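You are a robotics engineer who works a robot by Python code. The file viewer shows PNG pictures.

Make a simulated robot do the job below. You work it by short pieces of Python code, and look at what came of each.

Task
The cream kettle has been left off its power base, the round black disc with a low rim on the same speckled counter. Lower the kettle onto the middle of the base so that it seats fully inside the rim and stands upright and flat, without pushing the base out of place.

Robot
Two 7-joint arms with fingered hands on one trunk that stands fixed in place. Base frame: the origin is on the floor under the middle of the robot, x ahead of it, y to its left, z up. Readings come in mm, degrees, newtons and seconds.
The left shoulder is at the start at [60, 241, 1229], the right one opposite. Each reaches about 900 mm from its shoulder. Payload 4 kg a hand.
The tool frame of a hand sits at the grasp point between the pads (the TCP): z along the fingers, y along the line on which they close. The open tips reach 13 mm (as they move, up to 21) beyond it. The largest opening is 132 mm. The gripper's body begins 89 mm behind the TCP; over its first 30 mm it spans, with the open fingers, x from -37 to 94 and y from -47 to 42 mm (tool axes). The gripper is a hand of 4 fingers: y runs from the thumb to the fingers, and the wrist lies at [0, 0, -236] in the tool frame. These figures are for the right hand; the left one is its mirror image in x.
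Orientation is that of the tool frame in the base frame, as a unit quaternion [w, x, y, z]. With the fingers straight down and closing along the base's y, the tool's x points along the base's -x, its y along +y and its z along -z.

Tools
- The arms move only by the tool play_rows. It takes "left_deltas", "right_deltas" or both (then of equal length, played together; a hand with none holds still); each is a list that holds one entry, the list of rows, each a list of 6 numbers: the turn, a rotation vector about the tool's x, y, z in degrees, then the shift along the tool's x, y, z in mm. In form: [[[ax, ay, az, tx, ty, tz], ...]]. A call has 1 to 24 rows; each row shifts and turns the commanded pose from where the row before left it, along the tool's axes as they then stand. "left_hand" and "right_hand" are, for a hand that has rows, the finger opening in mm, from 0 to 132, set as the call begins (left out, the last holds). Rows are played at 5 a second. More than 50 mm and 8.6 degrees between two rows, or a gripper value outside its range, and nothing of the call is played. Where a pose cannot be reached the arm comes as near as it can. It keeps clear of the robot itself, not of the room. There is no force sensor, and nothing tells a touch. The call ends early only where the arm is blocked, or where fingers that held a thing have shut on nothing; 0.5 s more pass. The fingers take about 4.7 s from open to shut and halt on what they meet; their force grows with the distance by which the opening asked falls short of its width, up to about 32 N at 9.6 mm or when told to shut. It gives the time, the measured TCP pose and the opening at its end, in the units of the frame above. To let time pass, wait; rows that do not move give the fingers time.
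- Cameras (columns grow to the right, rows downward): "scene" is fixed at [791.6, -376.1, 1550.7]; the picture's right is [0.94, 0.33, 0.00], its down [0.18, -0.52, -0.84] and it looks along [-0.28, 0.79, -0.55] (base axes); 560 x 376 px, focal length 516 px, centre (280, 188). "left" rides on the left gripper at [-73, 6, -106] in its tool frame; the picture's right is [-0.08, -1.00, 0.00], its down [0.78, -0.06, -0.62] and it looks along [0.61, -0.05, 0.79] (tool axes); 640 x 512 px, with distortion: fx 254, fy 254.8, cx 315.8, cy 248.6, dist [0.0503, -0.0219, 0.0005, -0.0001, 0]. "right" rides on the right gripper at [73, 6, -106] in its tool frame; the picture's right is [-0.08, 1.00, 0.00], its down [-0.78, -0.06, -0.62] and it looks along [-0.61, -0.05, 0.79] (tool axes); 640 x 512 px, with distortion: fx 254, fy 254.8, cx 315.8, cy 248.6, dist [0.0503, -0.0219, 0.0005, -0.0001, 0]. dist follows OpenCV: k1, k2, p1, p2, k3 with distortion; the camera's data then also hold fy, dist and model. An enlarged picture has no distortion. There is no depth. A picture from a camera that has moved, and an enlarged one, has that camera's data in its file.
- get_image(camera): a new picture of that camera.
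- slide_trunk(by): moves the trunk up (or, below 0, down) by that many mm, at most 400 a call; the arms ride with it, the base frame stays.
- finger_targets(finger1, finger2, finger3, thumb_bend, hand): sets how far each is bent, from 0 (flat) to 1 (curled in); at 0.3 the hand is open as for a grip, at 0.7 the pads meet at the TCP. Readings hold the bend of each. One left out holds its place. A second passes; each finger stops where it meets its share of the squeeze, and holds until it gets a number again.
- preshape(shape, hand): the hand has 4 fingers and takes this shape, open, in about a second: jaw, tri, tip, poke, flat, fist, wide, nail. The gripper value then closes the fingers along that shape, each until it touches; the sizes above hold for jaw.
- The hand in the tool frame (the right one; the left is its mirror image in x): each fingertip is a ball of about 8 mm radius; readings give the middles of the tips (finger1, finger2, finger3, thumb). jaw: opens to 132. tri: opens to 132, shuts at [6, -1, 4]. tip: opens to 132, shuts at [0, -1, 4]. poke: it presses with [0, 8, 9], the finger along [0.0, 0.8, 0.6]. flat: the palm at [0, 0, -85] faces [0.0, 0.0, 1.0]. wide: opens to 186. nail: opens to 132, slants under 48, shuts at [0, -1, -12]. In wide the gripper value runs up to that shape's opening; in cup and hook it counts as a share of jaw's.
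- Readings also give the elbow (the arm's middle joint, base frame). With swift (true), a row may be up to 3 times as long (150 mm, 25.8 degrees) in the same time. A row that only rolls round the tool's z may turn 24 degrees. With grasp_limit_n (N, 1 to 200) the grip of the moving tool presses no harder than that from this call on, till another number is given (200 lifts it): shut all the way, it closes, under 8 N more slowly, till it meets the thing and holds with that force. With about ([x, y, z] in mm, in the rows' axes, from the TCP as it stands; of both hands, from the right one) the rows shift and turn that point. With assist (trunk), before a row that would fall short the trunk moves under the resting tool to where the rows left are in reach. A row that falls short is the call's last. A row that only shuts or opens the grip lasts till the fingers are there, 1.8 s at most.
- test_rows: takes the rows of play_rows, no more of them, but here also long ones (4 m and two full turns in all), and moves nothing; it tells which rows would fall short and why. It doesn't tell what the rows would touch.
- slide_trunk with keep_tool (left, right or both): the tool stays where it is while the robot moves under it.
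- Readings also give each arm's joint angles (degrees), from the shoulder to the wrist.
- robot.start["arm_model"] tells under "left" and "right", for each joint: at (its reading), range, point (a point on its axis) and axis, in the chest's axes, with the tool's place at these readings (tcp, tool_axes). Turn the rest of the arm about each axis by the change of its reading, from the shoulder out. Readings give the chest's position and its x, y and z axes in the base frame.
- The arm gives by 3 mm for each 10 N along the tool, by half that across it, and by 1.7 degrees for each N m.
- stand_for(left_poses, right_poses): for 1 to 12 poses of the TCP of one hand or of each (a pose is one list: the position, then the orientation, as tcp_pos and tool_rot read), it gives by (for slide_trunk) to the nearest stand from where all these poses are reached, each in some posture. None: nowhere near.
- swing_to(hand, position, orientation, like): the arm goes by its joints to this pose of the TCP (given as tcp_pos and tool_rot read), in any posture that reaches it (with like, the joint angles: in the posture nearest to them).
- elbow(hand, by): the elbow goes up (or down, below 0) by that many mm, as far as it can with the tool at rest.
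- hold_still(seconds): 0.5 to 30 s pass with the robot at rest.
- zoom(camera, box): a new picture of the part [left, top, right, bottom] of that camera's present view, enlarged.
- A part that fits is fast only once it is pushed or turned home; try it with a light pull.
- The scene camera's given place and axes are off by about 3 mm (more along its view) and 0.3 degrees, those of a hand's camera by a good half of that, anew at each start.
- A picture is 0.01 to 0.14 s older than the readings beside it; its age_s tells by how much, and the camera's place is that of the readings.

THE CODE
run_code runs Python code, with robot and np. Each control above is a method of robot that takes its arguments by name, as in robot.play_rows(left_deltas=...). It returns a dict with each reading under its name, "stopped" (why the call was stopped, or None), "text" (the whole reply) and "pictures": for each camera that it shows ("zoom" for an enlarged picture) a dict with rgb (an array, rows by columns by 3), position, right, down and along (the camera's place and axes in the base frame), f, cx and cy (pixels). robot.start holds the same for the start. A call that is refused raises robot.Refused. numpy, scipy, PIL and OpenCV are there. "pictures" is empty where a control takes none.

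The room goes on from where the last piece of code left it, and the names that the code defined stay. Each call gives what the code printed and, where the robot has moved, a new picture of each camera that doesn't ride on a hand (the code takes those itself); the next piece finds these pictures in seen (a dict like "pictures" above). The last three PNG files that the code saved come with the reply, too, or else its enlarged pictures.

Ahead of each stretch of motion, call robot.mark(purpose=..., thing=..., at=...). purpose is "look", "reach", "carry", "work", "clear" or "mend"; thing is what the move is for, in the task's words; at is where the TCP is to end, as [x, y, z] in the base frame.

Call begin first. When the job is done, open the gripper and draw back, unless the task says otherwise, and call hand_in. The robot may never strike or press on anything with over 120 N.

Request:
begin()

```text
The code runs in /workdir/runs/start0.
time_s: 0.0
left_tcp_pos: [429.2, 322.2, 1221.5]
left_tool_rot: [0.0, 0.0, 1.0, 0.0]
left_grip_width: 131.9
left_shape: jaw
left_bend: [0.3, 0.3, 0.3, 0.3]
left_fingertips: [[-22.8, 74.0, 5.3], [0.0, 73.8, 5.0], [22.8, 73.1, 4.7], [-0.2, -75.6, 4.5]]
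left_joint angles: [169.3, -13.5, -26.1, 107.2, 19.1, -67.8, 59.0]
left_elbow: [165.4, 174.2, 1551.9]
right_tcp_pos: [460.6, -23.7, 1212.8]
right_tool_rot: [0.0, -0.001, 1.0, 0.001]
right_grip_width: 132.0
right_shape: jaw
right_bend: [0.3, 0.3, 0.3, 0.3]
right_fingertips: [[22.4, 73.9, 4.7], [-0.5, 73.7, 5.3], [-23.3, 73.2, 5.1], [0.5, -74.6, 3.7]]
right_joint angles: [155.6, 2.5, 42.2, 91.2, -20.4, -71.0, -44.7]
right_elbow: [232.9, -236.9, 1524.9]
trunk travel left (down, up): [-241.0, 110.0]
chest position: [39.5, 0.3, 1229.1]
chest axes: [[0.9992, 0.0004, -0.0401], [-0.0004, 1.0, 0.0], [0.0401, 0.0, 0.9992]]
at 0 s; pictures: scene
```

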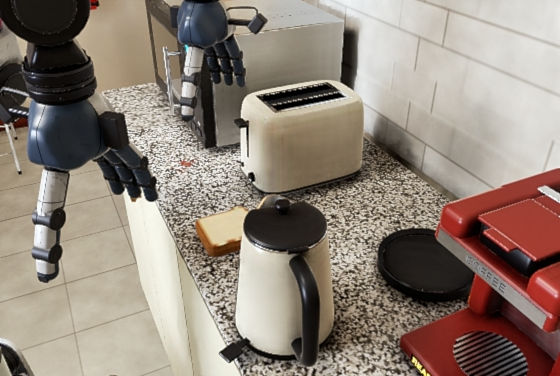

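```python
from PIL import Image
import json
print(robot.start.keys())
print(robot.start["arm_model"])
P={}
for c in ["scene","left","right"]:
    r=robot.get_image(camera=c)
    p=r["pictures"][c]; P[c]=p
    print(c,{k:v for k,v in p.items() if k!="rgb"})
    Image.fromarray(p["rgb"]).resize((p["rgb"].shape[1]*2,p["rgb"].shape[0]*2),Image.LANCZOS).save(c+"0.png")
```

```text
dict_keys(['stopped', 'text', 'time_s', 'left_tcp_pos', 'left_tool_rot', 'left_grip_width', 'left_shape', 'left_bend', 'left_fingertips', 'left_joint angles', 'left_elbow', 'right_tcp_pos', 'right_tool_rot', 'right_grip_width', 'right_shape', 'right_bend', 'right_fingertips', 'right_joint angles', 'right_elbow', 'trunk travel left (down, up)', 'chest position', 'chest axes', 'pictures', 'arm_model'])
{'left': {'at': [169.26, -13.46, -26.09, 107.2, 19.1, -67.76, 58.97], 'range': [[-66.0, 170.0], [-23.0, 147.0], [-147.0, 147.0], [2.0, 144.0], [-164.0, 164.0], [-115.0, 115.0], [-172.0, 172.0]], 'point': [[20.0, 170.2, 0.0], [20.0, 241.2, 0.0], [38.7, 217.2, 98.4], [109.6, 174.3, 325.9], [204.9, 219.8, 318.0], [378.8, 322.6, 243.4], [381.0, 322.6, 188.4]], 'axis': [[0.0, -1.0, 0.0], [-0.9825, 0.0, 0.1863], [-0.1812, 0.2328, -0.9555], [-0.3931, 0.8734, 0.2874], [-0.8076, -0.4774, 0.3462], [0.5153, -0.8567, 0.0207], [-0.0402, 0.0, 0.9992]], 'slides': [False, False, False, False, False, False, False], 'tcp': [388.3, 322.6, 7.2], 'tool_axes': [[-0.9992, -0.0004, -0.0402], [-0.0004, 1.0, 0.0], [0.0402, 0.0, -0.9992]]}, 'right': {'at': [155.64, 2.5, 42.21, 91.24, -20.45, -71.01, -44.72], 'range': [[-66.0, 170.0], [-23.0, 147.0], [-147.0, 147.0], [2.0, 144.0], [-164.0, 164.0], [-115.0, 115.0], [-172.0, 172.0]], 'point': [[20.0, -170.2, 0.0], [20.0, -241.2, 0.0], [62.4, -245.7, 93.7], [182.3, -235.7, 303.9], [264.0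, -168.5, 301.1], [410.0, -23.7, 236.8], [412.2, -23.7, 181.9]], 'axis': [[0.0, -1.0, 0.0], [0.911, 0.0, -0.4124], [0.412, -0.0436, 0.9101], [-0.5988, 0.74, 0.3065], [0.6778, 0.672, -0.2984], [0.7101, -0.7035, 0.0286], [0.0403, 0.0001, -0.9992]], 'slides': [False, False, False, False, False, False, False], 'tcp': [419.5, -23.7, 0.7], 'tool_axes': [[-0.9992, -0.0002, -0.0403], [-0.0002, 1.0, 0.0001], [0.0403, 0.0001, -0.9992]]}}
scene {'position': array([ 791.6, -376.1, 1550.7]), 'right': array([0.9433, 0.332 , 0.    ]), 'down': array([ 0.1816, -0.516 , -0.8371]), 'along': array([-0.2779,  0.7896, -0.547 ]), 'f': 516.5, 'cx': 280.0, 'cy': 188.0, 'age_s': 0.075}
left {'position': array([ 500.4,  327.8, 1326.8]), 'right': array([ 7.780e-02, -9.969e-01, -6.000e-04]), 'down': array([-0.784 , -0.0616,  0.6177]), 'along': array([-0.6159, -0.0476, -0.7864]), 'f': 254.0, 'cx': 315.8, 'cy': 248.6, 'fy': 254.8, 'dist': array([ 0.0503, -0.0219,  0.0005, -0.0001,  0.    ]), 'model': 'radial', 'age_s': 0.08}
right {'position': array([ 385.9,  -18.2, 1320.2]), 'right': array([ 7.790e-02,  9.969e-01, -1.000e-04]), 'down': array([ 0.7841, -0.0612,  0.6176]), 'along': array([ 0.6157, -0.0482, -0.7865]), 'f': 254.0, 'cx': 315.8, 'cy': 248.6, 'fy': 254.8, 'dist': array([ 0.0503, -0.0219,  0.0005, -0.0001,  0.    ]), 'model': 'radial', 'age_s': 0.086}
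at 0 s; pictures: scene0.png, left0.png, right0.png
```

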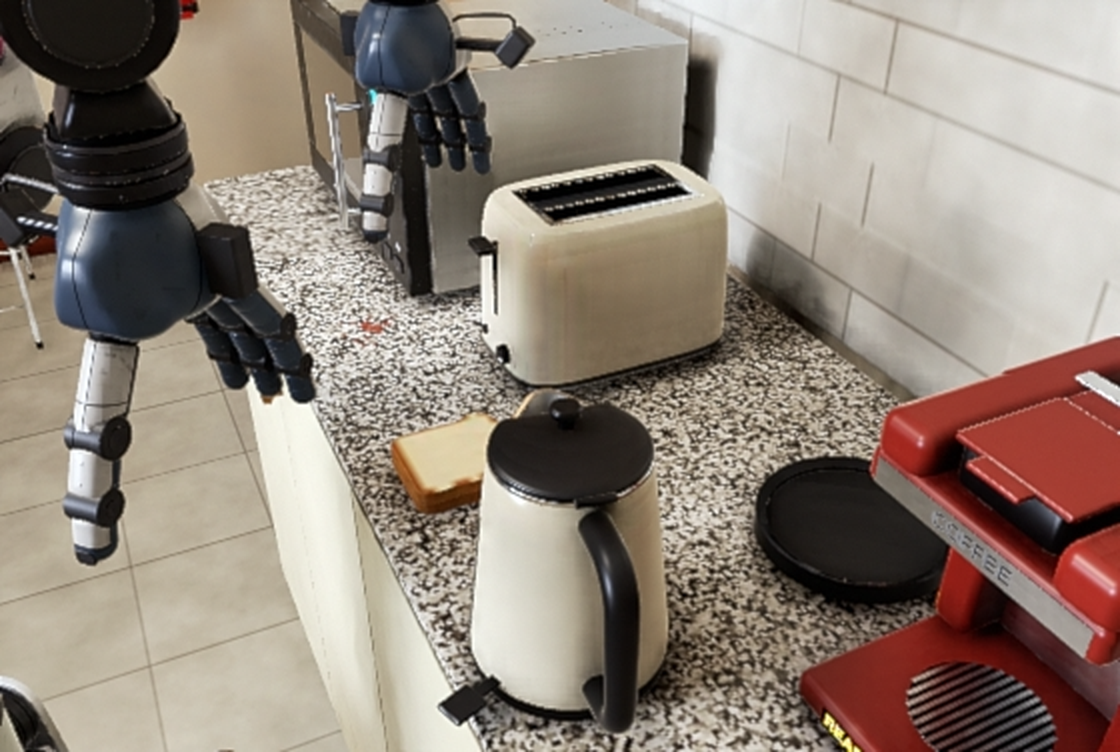

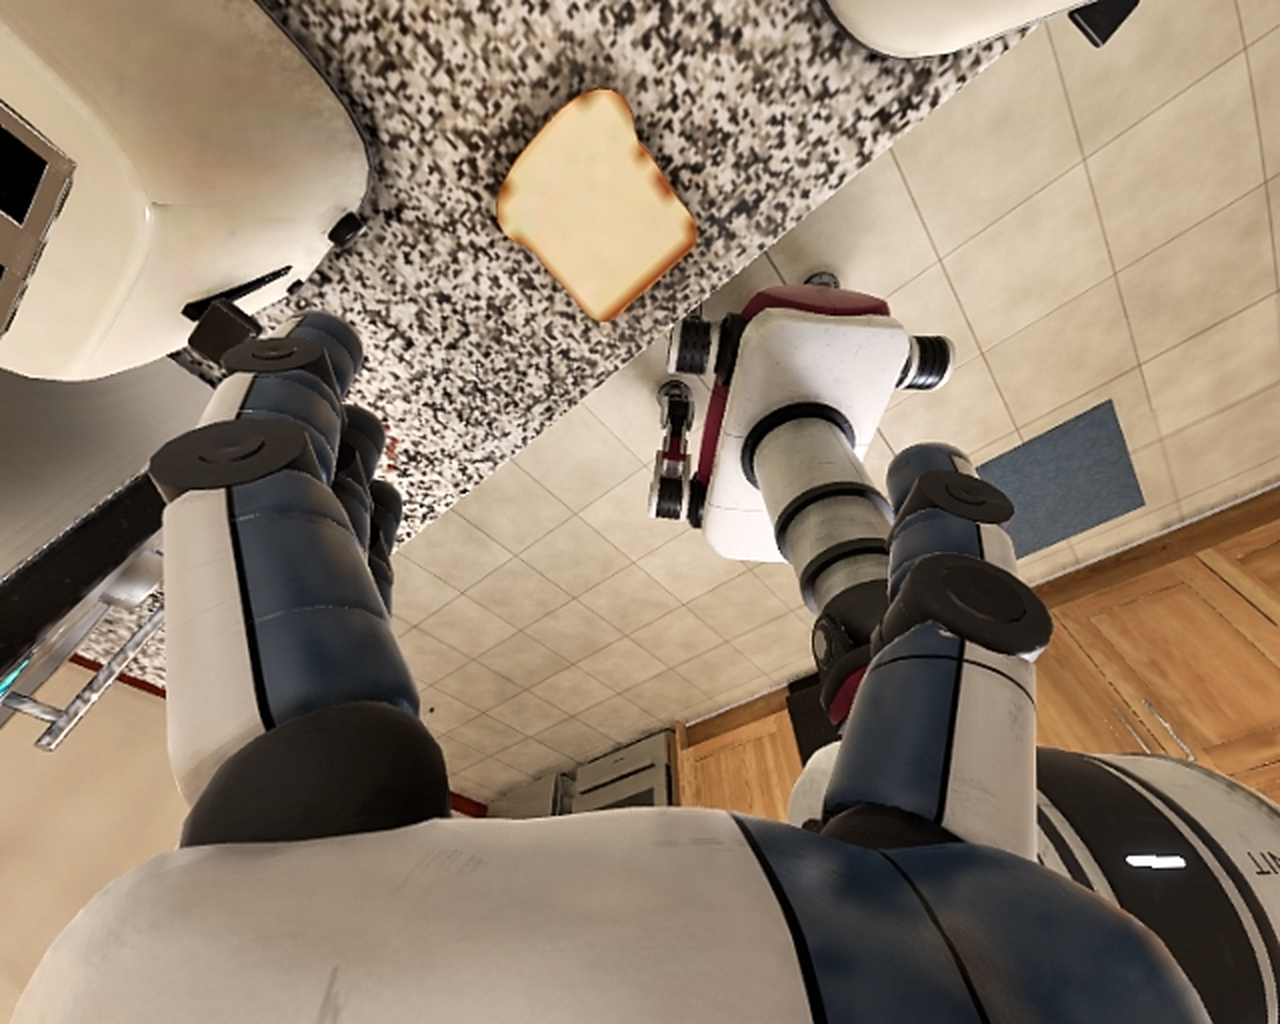

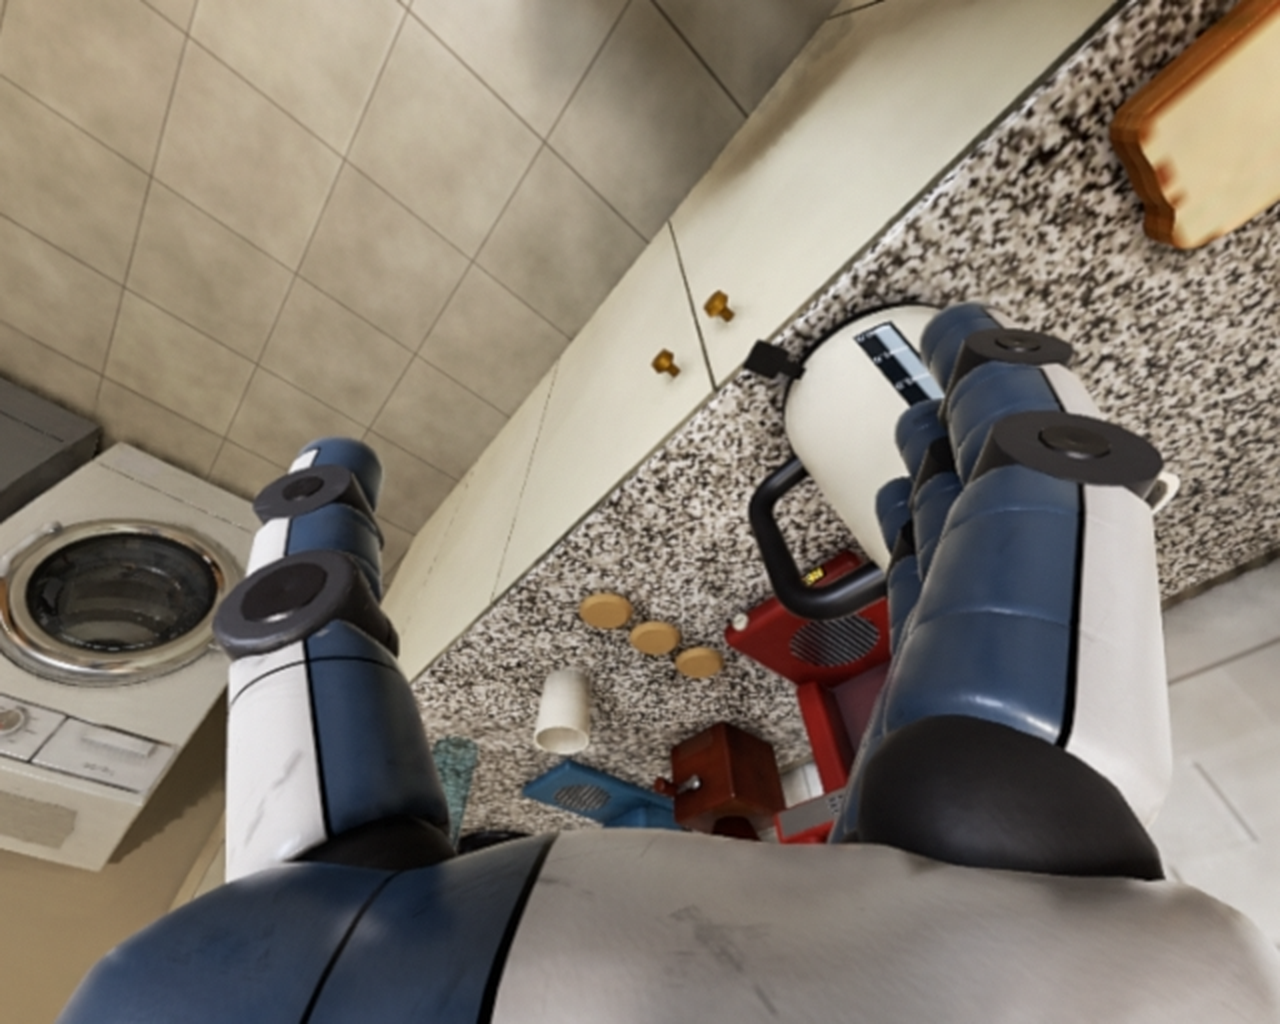

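```python
import cv2
from scipy.spatial.transform import Rotation as Rot
from scipy.optimize import least_squares
def ray(p,u,v):
    if 'dist' in p and p.get('dist') is not None:
        K=np.array([[p['f'],0,p['cx']],[0,p.get('fy',p['f']),p['cy']],[0,0,1]])
        x,y=cv2.undistortPoints(np.array([[[u,v]]],float),K,np.array(p['dist']))[0,0]
    else:
        x=(u-p['cx'])/p['f']; y=(v-p['cy'])/p.get('fy',p['f'])
    d=np.array(p['right'])*x+np.array(p['down'])*y+np.array(p['along'])
    return np.array(p['position'],float),d/np.linalg.norm(d)
def proj(p,X):
    X=np.atleast_2d(np.array(X,float))-np.array(p['position'])
    z=X@np.array(p['along']); x=X@np.array(p['right'])/z; y=X@np.array(p['down'])/z
    if 'dist' in p and p.get('dist') is not None:
        k1,k2,p1,p2,k3=p['dist']; r2=x*x+y*y; s=1+k1*r2+k2*r2**2+k3*r2**3
        x,y=x*s+2*p1*x*y+p2*(r2+2*x*x), y*s+p1*(r2+2*y*y)+2*p2*x*y
    return np.stack([p['f']*x+p['cx'],p.get('fy',p['f'])*y+p['cy']],-1)
def onz(p,u,v,z):
    o,d=ray(p,u,v); return o+d*(z-o[2])/d[2]
def tri(*obs):
    A=np.zeros((3,3));b=np.zeros(3);rs=[]
    for p,u,v in obs:
        o,d=ray(p,u,v);M=np.eye(3)-np.outer(d,d);A+=M;b+=M@o;rs.append((o,M))
    X=np.linalg.solve(A,b)
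    return X.round(1),[round(float(np.linalg.norm(M@(X-o))),1) for o,M in rs]
def zoom(c,box,name):
    p=robot.zoom(camera=c,box=box)["pictures"]["zoom"]
    Image.fromarray(p["rgb"]).save(name+".png"); print(name,p['rgb'].shape,{k:v for k,v in p.items() if k!="rgb"})
    P[name]=p; return p
zoom("scene",[195,185,385,375],"zk")
zoom("scene",[365,205,485,325],"zb")
zoom("right",[350,140,530,320],"zr")
```

```text
zk (376, 560, 3) {'position': array([ 791.6, -376.1, 1550.7]), 'right': array([0.9433, 0.332 , 0.    ]), 'down': array([ 0.1816, -0.516 , -0.8371]), 'along': array([-0.2779,  0.7896, -0.547 ]), 'f': 1022.2, 'cx': 260.2, 'cy': 5.9, 'age_s': 0.075}
zb (376, 560, 3) {'position': array([ 791.6, -376.1, 1550.7]), 'right': array([0.9433, 0.332 , 0.    ]), 'down': array([ 0.1816, -0.516 , -0.8371]), 'along': array([-0.2779,  0.7896, -0.547 ]), 'f': 1618.4, 'cx': -174.3, 'cy': -53.3, 'age_s': 0.075}
zr (512, 640, 3) {'position': array([ 385.9,  -18.2, 1320.2]), 'right': array([ 7.790e-02,  9.969e-01, -1.000e-04]), 'down': array([ 0.7841, -0.0612,  0.6176]), 'along': array([ 0.6157, -0.0482, -0.7865]), 'f': 730.1, 'cx': -29.5, 'cy': 308.4, 'age_s': 0.086}
at 0 s; pictures: zk.png, zb.png, zr.png
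```

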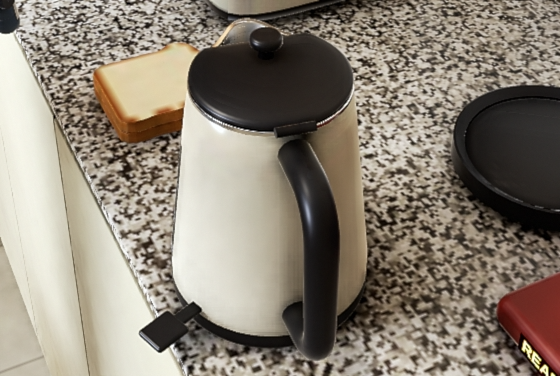

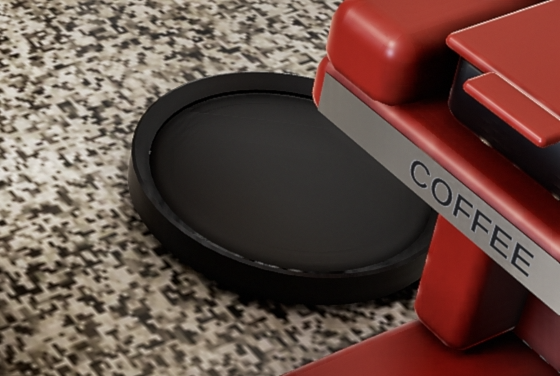

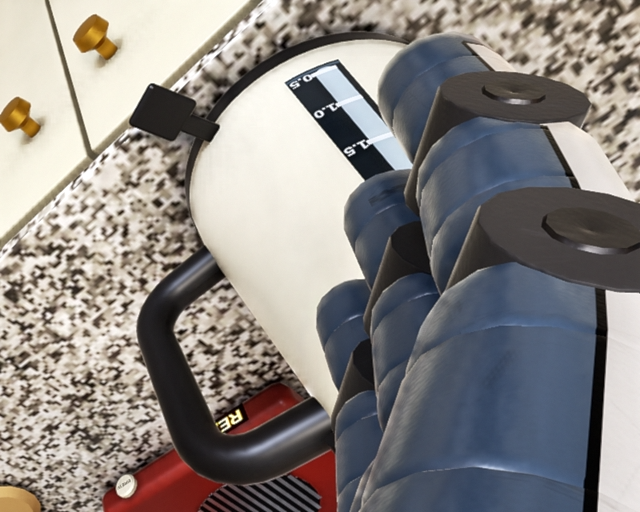

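```python
def zoom(c,box,name,s=2):
    p=robot.zoom(camera=c,box=box)["pictures"]["zoom"]
    h,w=p['rgb'].shape[:2]
    im=Image.fromarray(p["rgb"]).resize((w*s,h*s),Image.LANCZOS); im.save(name+".png")
    q=dict(p); q['rgb']=np.array(im); q['f']=p['f']*s; q['cx']=p['cx']*s; q['cy']=p['cy']*s
    if 'fy' in q: q['fy']=p['fy']*s
    P[name]=q; return q
print(tri((P['zk'],139,332),(P['zr'],149,84)))
print(tri((P['zk'],160,350),(P['zr'],130,123)))
print(tri((P['zk'],139,332),(P['zr'],149,84),(P['left'],1099/2,46/2)))
zoom("scene",[205,270,355,376],"zk1")
zoom("scene",[185,185,345,292],"zk2")
zoom("left",[230,0,600,180],"zl")
```

```text
(array([540.9,  66.2, 935.8]), [0.0, 0.0])
(array([562.3,  56.9, 935.9]), [0.3, 0.3])
(array([540.4,  65.6, 936.8]), [0.9, 0.3, 1.0])
at 0 s; pictures: zk1.png, zk2.png, zl.png
```

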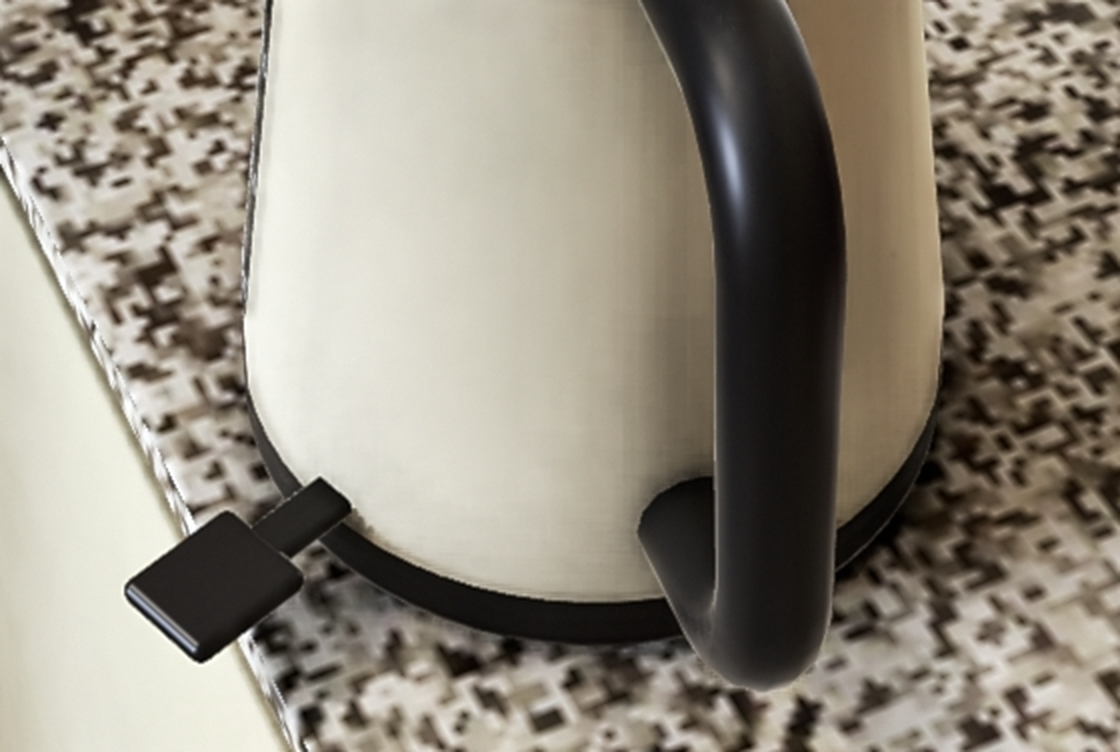

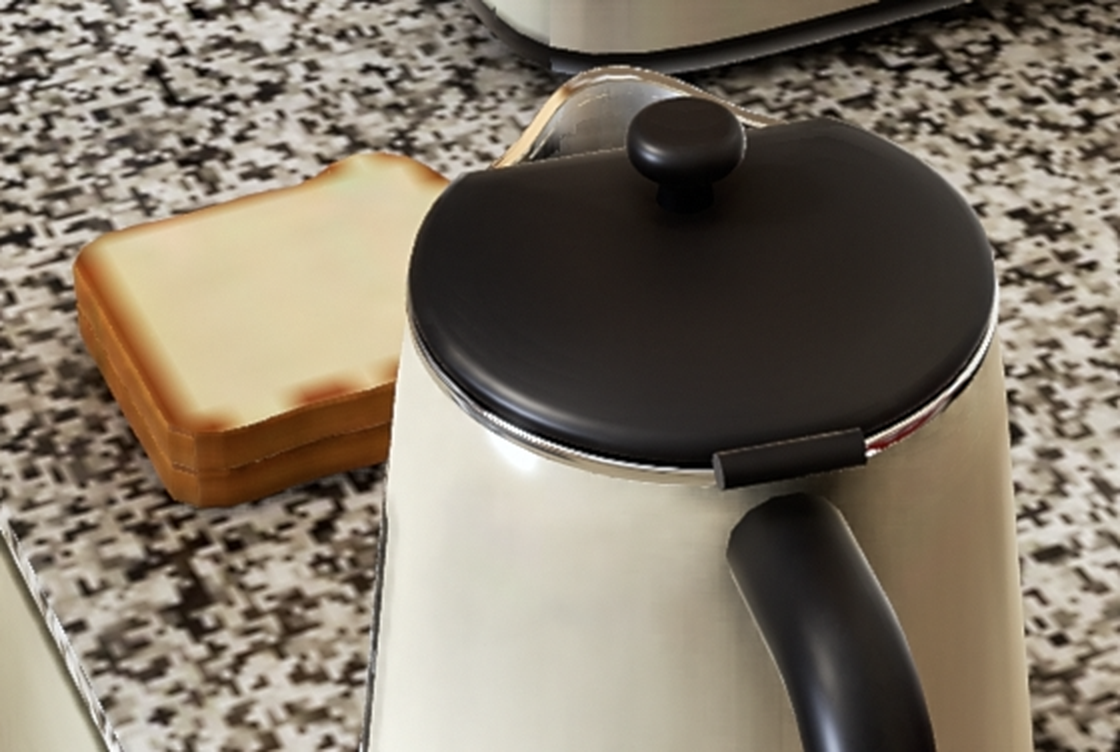

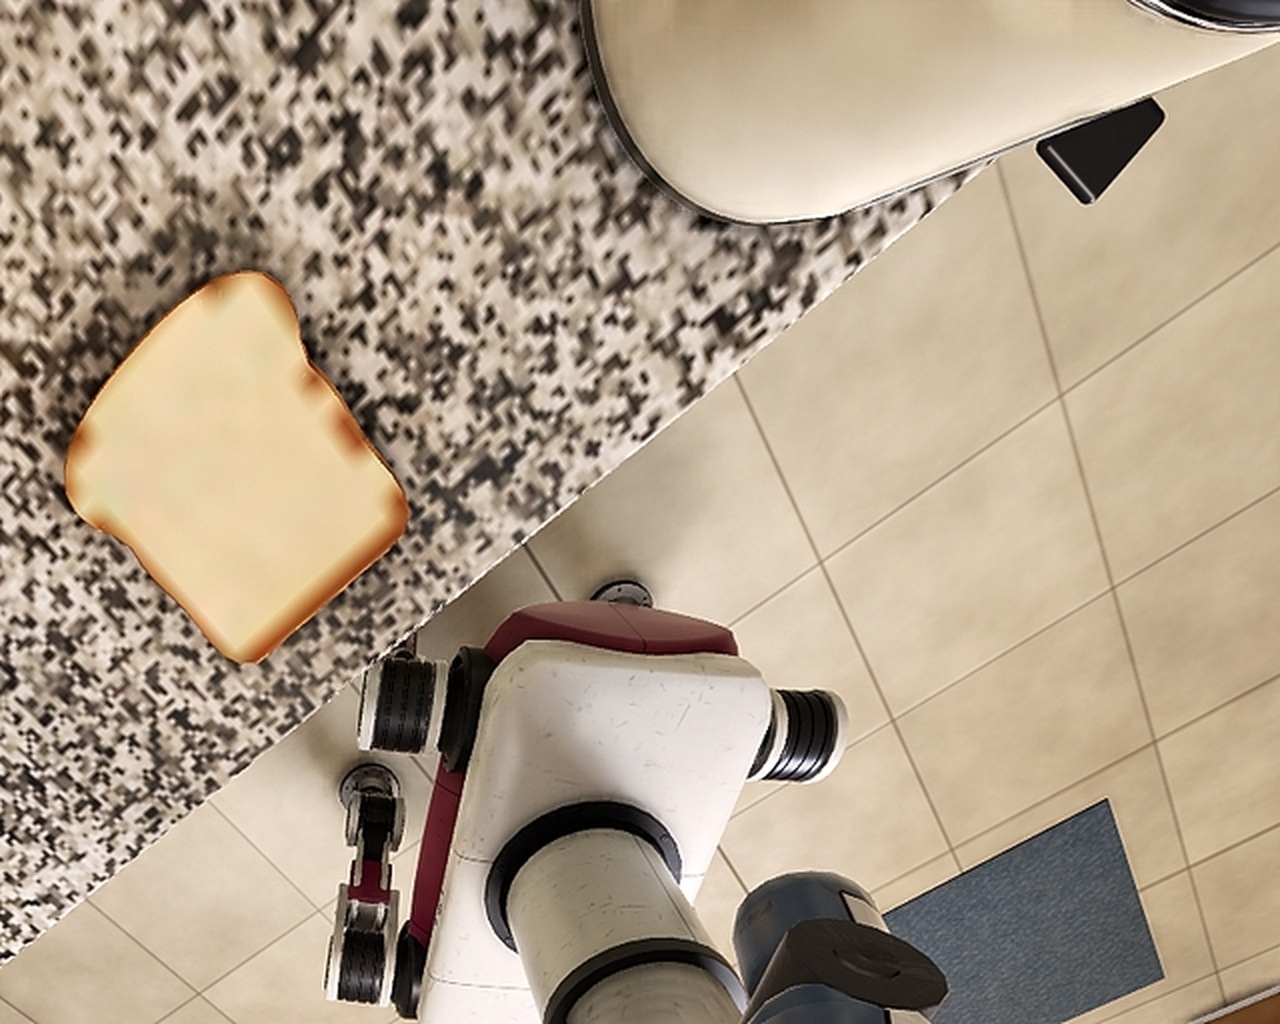

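```python
def ortho(p,z,x0,x1,y0,y1,res=1.0):
    xs=np.arange(x0,x1,res);ys=np.arange(y1,y0,-res)
    XX,YY=np.meshgrid(xs,ys)
    uv=proj(p,np.stack([XX.ravel(),YY.ravel(),np.full(XX.size,z)],1)).reshape(*XX.shape,2).astype(np.float32)-0.5
    return cv2.remap(p['rgb'],uv[...,0],uv[...,1],cv2.INTER_LINEAR)
zoom("right",[430,20,640,188],"zr2")
def g(im): 
    a=cv2.cvtColor(im,cv2.COLOR_RGB2GRAY).astype(np.float32); return cv2.GaussianBlur(a,(0,0),1)-cv2.GaussianBlur(a,(0,0),8)
print(onz(P['zl'],550,300,900),onz(P['zr2'],500,500,900), onz(P['zk2'],250,620,900))
for z in range(880,930,2):
    b=(470,510,200,245)
    A,B,C=[g(ortho(P[k],z,*b)) for k in('zl','zr2','zk2')]
    cc=lambda a,b: float((a*b).sum()/np.sqrt((a*a).sum()*(b*b).sum()+1e-6))
    print(z,round(cc(A,B),2),round(cc(A,C),2),round(cc(B,C),2))
```

```text
[499.40973301 229.44965733 900.        ] [467.47083177 259.74058375 900.        ] [453.45426246 256.41599611 900.        ]
880 -0.07 0.05 0.11
882 -0.07 0.07 0.08
884 -0.07 0.05 0.02
886 -0.05 0.02 -0.04
888 -0.02 0.01 -0.13
890 -0.01 -0.02 -0.18
892 0.01 -0.08 -0.16
894 0.04 -0.19 -0.1
896 0.06 -0.24 -0.06
898 0.07 -0.14 -0.03
900 0.03 -0.0 0.03
902 -0.03 0.07 0.08
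904 -0.08 0.02 0.12
906 -0.12 -0.1 0.07
908 -0.15 -0.18 0.05
910 -0.15 -0.08 0.09
912 -0.08 0.17 0.16
914 0.07 0.36 0.11
916 0.38 0.15 -0.04
918 0.83 -0.18 -0.18
920 0.98 -0.22 -0.24
922 0.62 -0.11 -0.21
924 0.21 -0.01 -0.09
926 -0.01 -0.05 -0.0
928 -0.13 -0.13 0.03
at 0 s; pictures: zr2.png
```

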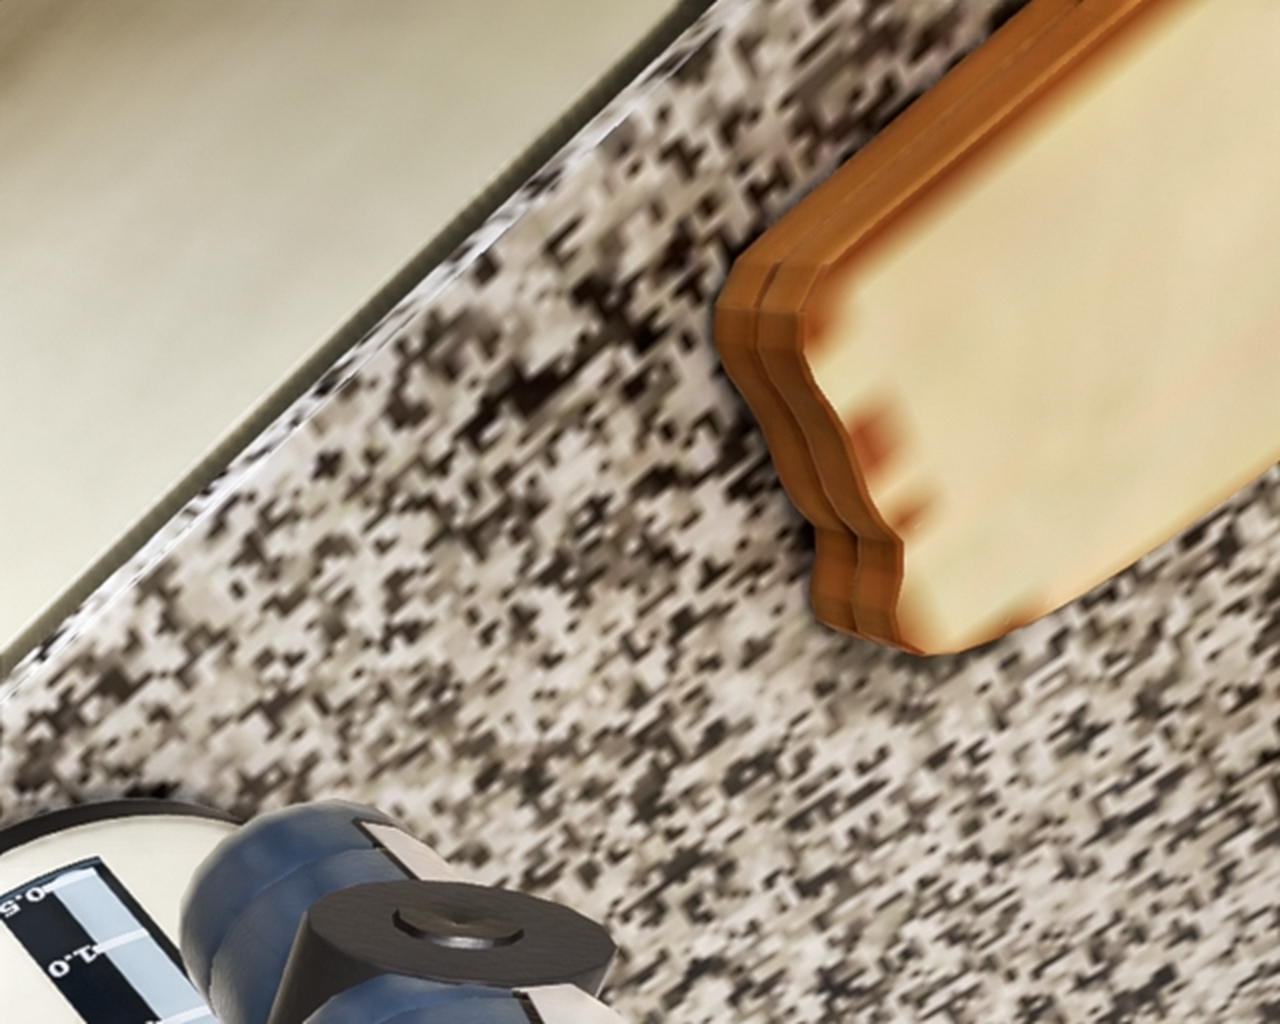

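```python
ZC=920
def mosaic(c,nx,ny,W,H):
    out=[]
    for j in range(ny):
        for i in range(nx):
            p=robot.zoom(camera=c,box=[int(i*W/nx),int(j*H/ny),int((i+1)*W/nx),int((j+1)*H/ny)])["pictures"]["zoom"]
            out.append(p)
    return out
S0=mosaic("scene",4,4,560,376); L0=mosaic("left",3,3,640,512); R0=mosaic("right",3,3,640,512)
def orthom(ps,z,x0,x1,y0,y1,res=1.0):
    out=None
    for p in ps:
        o=ortho(p,z,x0,x1,y0,y1,res)
        q=dict(p);q['rgb']=np.full(p['rgb'].shape,255,np.uint8)
        m=ortho(q,z,x0,x1,y0,y1,res)[...,0]==255
        if out is None: out=np.zeros_like(o)
        out[m]=o[m]
    return out
bb=(250,1050,-200,600)
oS,oL,oR=[orthom(s,ZC,*bb) for s in (S0,L0,R0)]
def grid(im,bb,step=100,res=1):
    im=im.copy()
    for x in range(int(np.ceil(bb[0]/step)*step),bb[1],step):
        u=int((x-bb[0])/res);cv2.line(im,(u,0),(u,im.shape[0]),(0,255,255),1);cv2.putText(im,str(x),(u+2,14),0,0.5,(255,255,0),2)
    for y in range(int(np.ceil(bb[2]/step)*step),bb[3],step):
        v=int((bb[3]-y)/res);cv2.line(im,(0,v),(im.shape[1],v),(0,255,255),1);cv2.putText(im,str(y),(2,v-2),0,0.5,(255,255,0),2)
    return im
Image.fromarray(grid(oS,bb)).save("oS.png");Image.fromarray(grid(oR,bb)).save("oR.png")
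Image.fromarray(np.vstack([np.hstack([S0[j*4+i]['rgb'] for i in range(4)]) for j in range(4)])).save("Sbig.png")
```

```text
at 0 s; pictures: oS.png, oR.png
```

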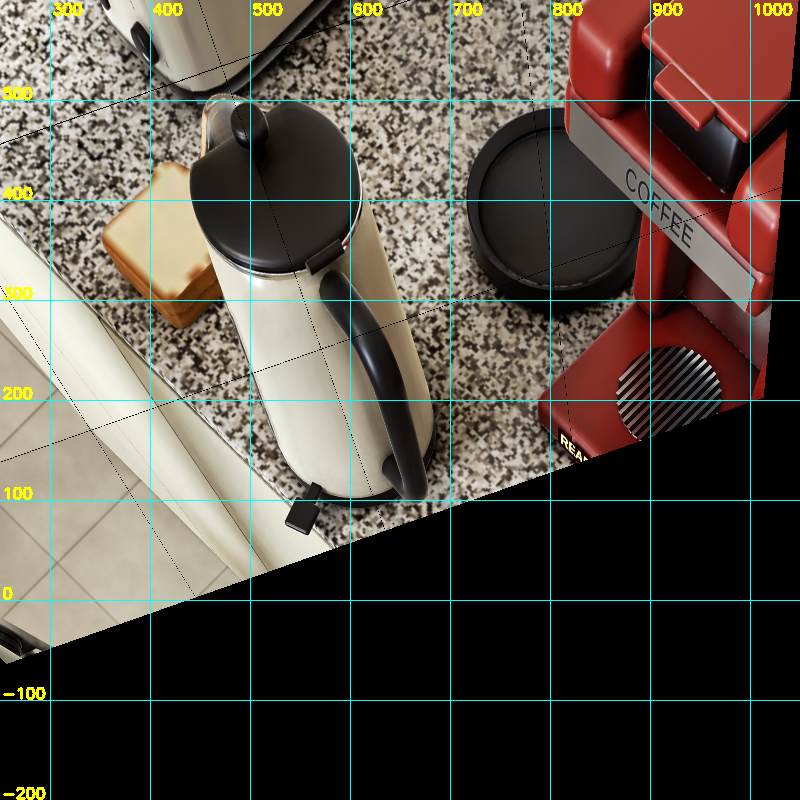

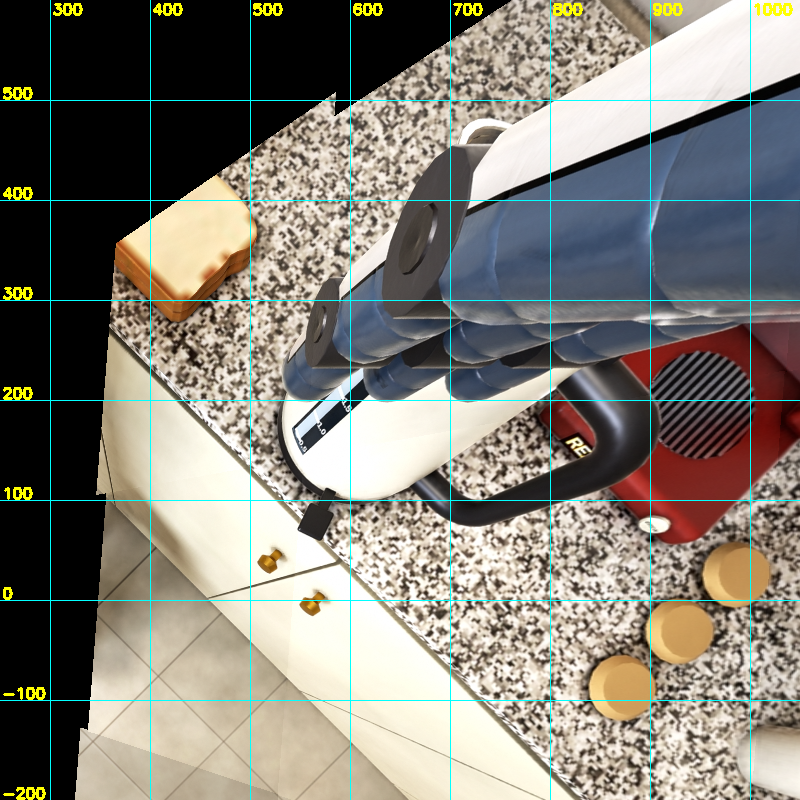

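View /workdir/runs/start0/Sbig.png

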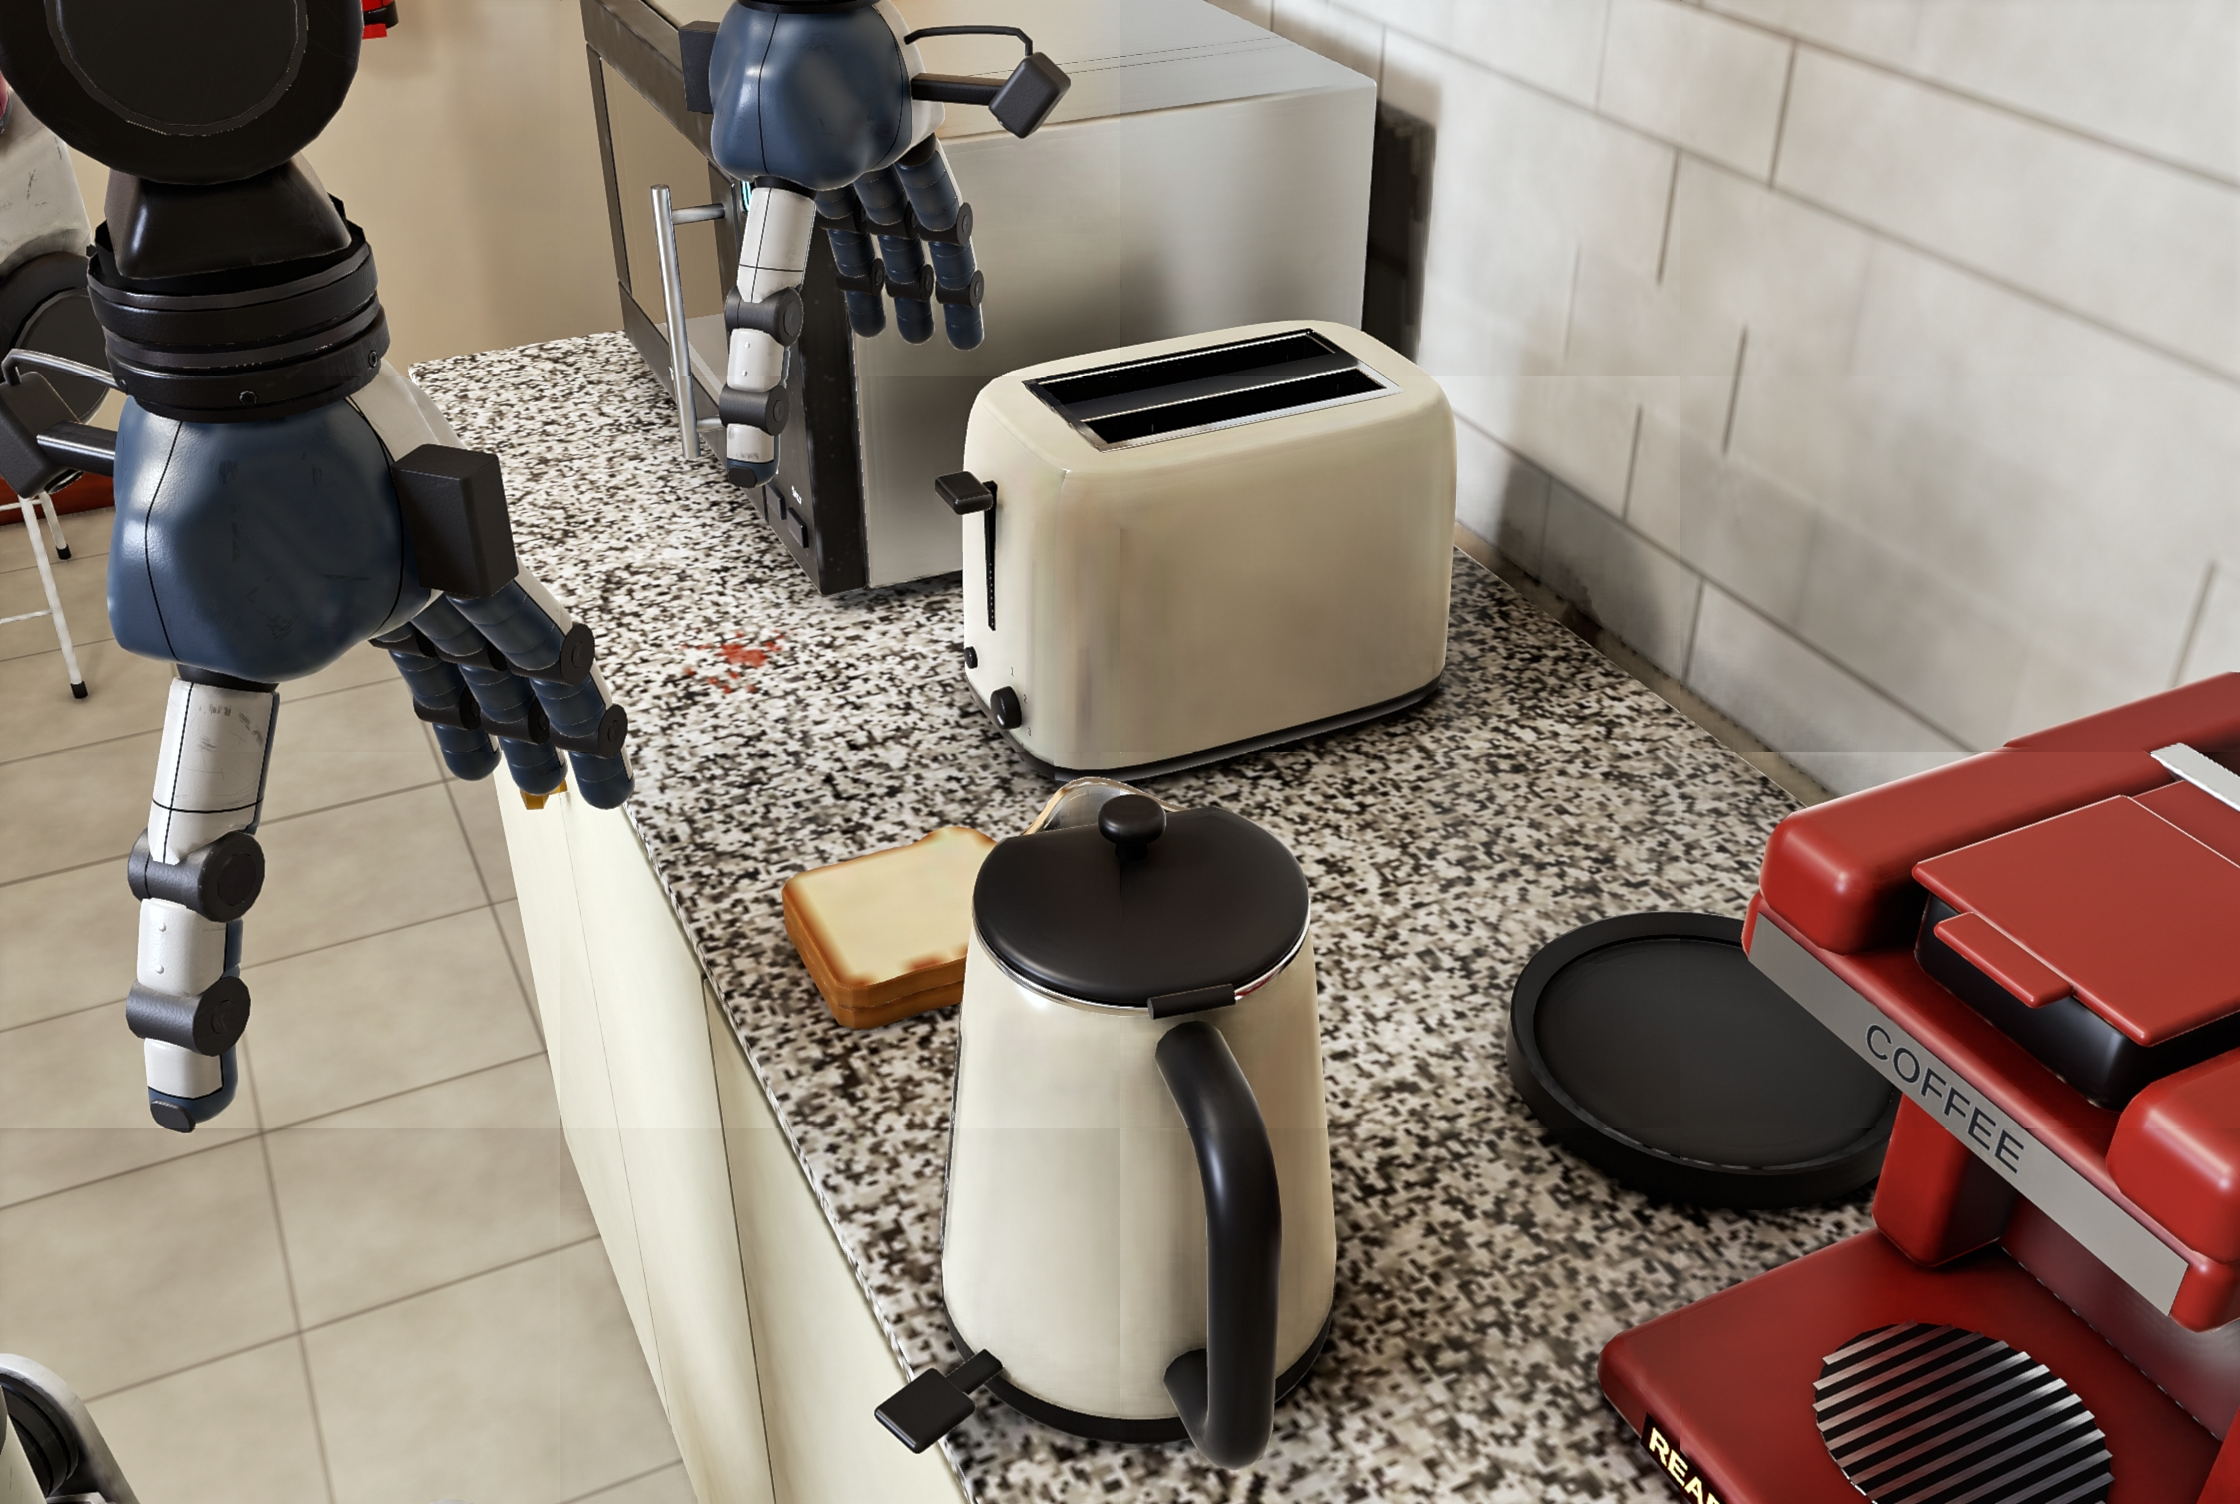

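```python
def match(A,B,bb,x,y,h=16,s=10,res=1):
    u=int((x-bb[0])/res);v=int((bb[3]-y)/res)
    a=A[v-h:v+h,u-h:u+h];b=B[v-h-s:v+h+s,u-h-s:u+h+s]
    if b.shape!=(2*(h+s),2*(h+s)) or a.std()<12: return None
    r=cv2.matchTemplate(b,a,cv2.TM_CCOEFF_NORMED);j,i=np.unravel_index(r.argmax(),r.shape)
    if not(0<i<2*s and 0<j<2*s): return None
    dx=(r[j,i-1]-r[j,i+1])/(2*(r[j,i-1]-2*r[j,i]+r[j,i+1]));dy=(r[j-1,i]-r[j+1,i])/(2*(r[j-1,i]-2*r[j,i]+r[j+1,i]))
    return float(r.max()),(i-s+dx)*res,-(j-s+dy)*res
gS,gL,gR=g(oS),g(oL),g(oR)
for nm,A,B in(("S->R",gS,gR),("S->L",gS,gL),("R->L",gR,gL)):
    print(nm)
    for x in range(290,1000,30):
        for y in range(-160,570,30):
            m=match(A,B,bb,x,y)
            if m and m[0]>0.88: print("  ",x,y,np.round(m,2))
```

```text
S->R
   410 260 [ 0.97 -4.94  6.58]
   410 290 [ 0.88 -4.95  6.89]
   440 230 [ 0.99 -4.89  6.25]
   440 260 [ 0.97 -4.98  6.47]
   470 200 [ 0.99 -4.85  5.92]
   470 230 [ 0.98 -4.85  6.13]
   470 260 [ 0.96 -4.85  6.34]
   500 170 [ 0.98 -4.82  5.67]
   620 470 [ 0.95 -4.22  7.97]
   650 410 [ 0.95 -4.35  7.23]
   650 440 [ 0.98 -4.12  7.61]
   650 470 [ 1.   -4.13  7.99]
   680 470 [ 1.   -3.99  7.89]
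   680 500 [ 0.99 -3.9   8.28]
   710 500 [ 0.99 -3.79  8.17]
   710 530 [ 0.91 -3.69  8.54]
   740 140 [ 0.96 -5.16  4.76]
   740 500 [ 0.98 -3.67  8.05]
   740 530 [ 0.96 -3.58  8.51]
   770 140 [ 0.96 -5.11  4.55]
   770 500 [ 0.89 -3.63  8.04]
   770 530 [ 0.94 -3.35  8.39]
   770 560 [ 0.96 -3.24  8.85]
   800 530 [ 0.96 -3.23  8.24]
   800 560 [ 0.97 -3.19  8.67]
   920 200 [0.96 7.84 1.16]
   920 230 [ 0.92  9.43 -8.43]
S->L
   290 380 [ 1.   -3.12  7.04]
   290 410 [ 1.   -3.14  7.01]
   290 440 [ 0.99 -3.15  7.04]
   290 470 [ 0.96 -3.06  6.81]
   290 500 [ 1.   -3.15  6.98]
   320 350 [ 0.99 -3.31  6.92]
   320 380 [ 0.99 -3.3   6.85]
   320 410 [ 0.99 -3.28  6.85]
   320 440 [ 0.98 -3.29  6.83]
   320 470 [ 0.93 -3.3   6.78]
   320 500 [ 0.97 -3.38  6.77]
   350 380 [ 0.88 -3.6   6.73]
   350 410 [ 0.97 -3.38  6.66]
   350 440 [ 0.96 -3.49  6.53]
   350 470 [ 0.96 -3.45  6.58]
   350 500 [ 0.9  -3.47  6.5 ]
   380 290 [ 0.89 -3.66  6.67]
   380 440 [ 0.96 -3.53  6.44]
   380 470 [ 0.96 -3.54  6.39]
   380 500 [ 0.89 -3.54  6.25]
   410 260 [ 0.9  -3.95  6.51]
   410 470 [ 0.98 -3.74  6.17]
   440 230 [ 0.97 -4.18  6.55]
   440 260 [ 0.92 -4.12  6.36]
   470 200 [ 0.95 -4.38  6.5 ]
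   470 230 [ 0.95 -4.38  6.42]
   470 260 [ 0.96 -4.32  6.28]
   500 170 [ 0.97 -4.69  6.53]
R->L
   380 290 [ 0.89  1.35 -0.16]
   410 260 [0.94 1.02 0.1 ]
   440 230 [0.97 0.74 0.41]
   440 260 [ 0.98  0.79 -0.02]
   470 200 [0.97 0.33 0.74]
   470 230 [0.96 0.43 0.33]
   470 260 [0.98 0.42 0.  ]
   470 290 [ 0.95  0.56 -0.4 ]
   500 170 [0.99 0.06 0.92]
   500 200 [0.98 0.09 0.63]
   500 230 [0.99 0.09 0.32]
   500 260 [ 0.99  0.16 -0.08]
   500 290 [ 0.97  0.16 -0.43]
   500 320 [ 0.89  0.44 -0.95]
   530 260 [ 0.89 -0.2  -0.14]
at 0 s; pictures: none, as the robot has not moved
```

```python
M=[]
for na,nb,A,B in(("scene","right",gS,gR),("scene","left",gS,gL),("right","left",gR,gL)):
    for x in range(290,860,20):
        for y in range(-160,570,20):
            m=match(A,B,bb,x,y)
            if m and m[0]>0.94:
                M.append((na,nb,proj(P[na],[x,y,ZC])[0],proj(P[nb],[x+m[1],y+m[2],ZC])[0]))
print(len(M))
def corr(p,c):
    # c: rotation vec (deg) and shift (mm), in camera axes
    Rm=np.stack([p['right'],p['down'],p['along']],1)
    R2=Rm@Rot.from_rotvec(c[:3],degrees=True).as_matrix()
    q=dict(p);q['position']=np.array(p['position'])+Rm@c[3:6];q['right'],q['down'],q['along']=R2.T
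    return q
names=["scene","right","left"]
sig={"scene":np.array([.3,.3,.3,3,3,5]),"right":np.array([.17,.17,.17,1.7,1.7,2.5]),"left":np.array([.17,.17,.17,1.7,1.7,2.5])}
def res(x):
    C={n:corr(P[n],x[6*i:6*i+6]) for i,n in enumerate(names)}
    r=[(onz(C[a],*ua,x[18])-onz(C[b],*ub,x[18]))[:2]/0.2 for a,b,ua,ub in M]
    return np.concatenate(r+[x[6*i:6*i+6]/sig[n] for i,n in enumerate(names)])
s=least_squares(res,np.r_[np.zeros(18),920.])
print(s.x.round(2),np.sqrt(np.mean(s.fun[:-18]**2))*0.2)
CC={n:s.x[6*i:6*i+6] for i,n in enumerate(names)}
zoom("scene",[368,222,488,303],"zb1");
zoom("right",[365,205,465,315],"zr3");
```

```text
118
[ 3.1000e-01  8.0000e-02  7.0000e-02 -1.9100e+00  3.4400e+00  2.3300e+00
 -1.0000e-02 -1.4000e-01 -1.0000e-01  7.0000e-02  1.8000e-01  1.2700e+00
  7.0000e-02  3.0000e-02 -1.0000e-01 -5.3000e-01  8.9000e-01 -2.4100e+00
  9.1656e+02] 0.04414363378532976
at 0 s; pictures: zb1.png, zr3.png
```

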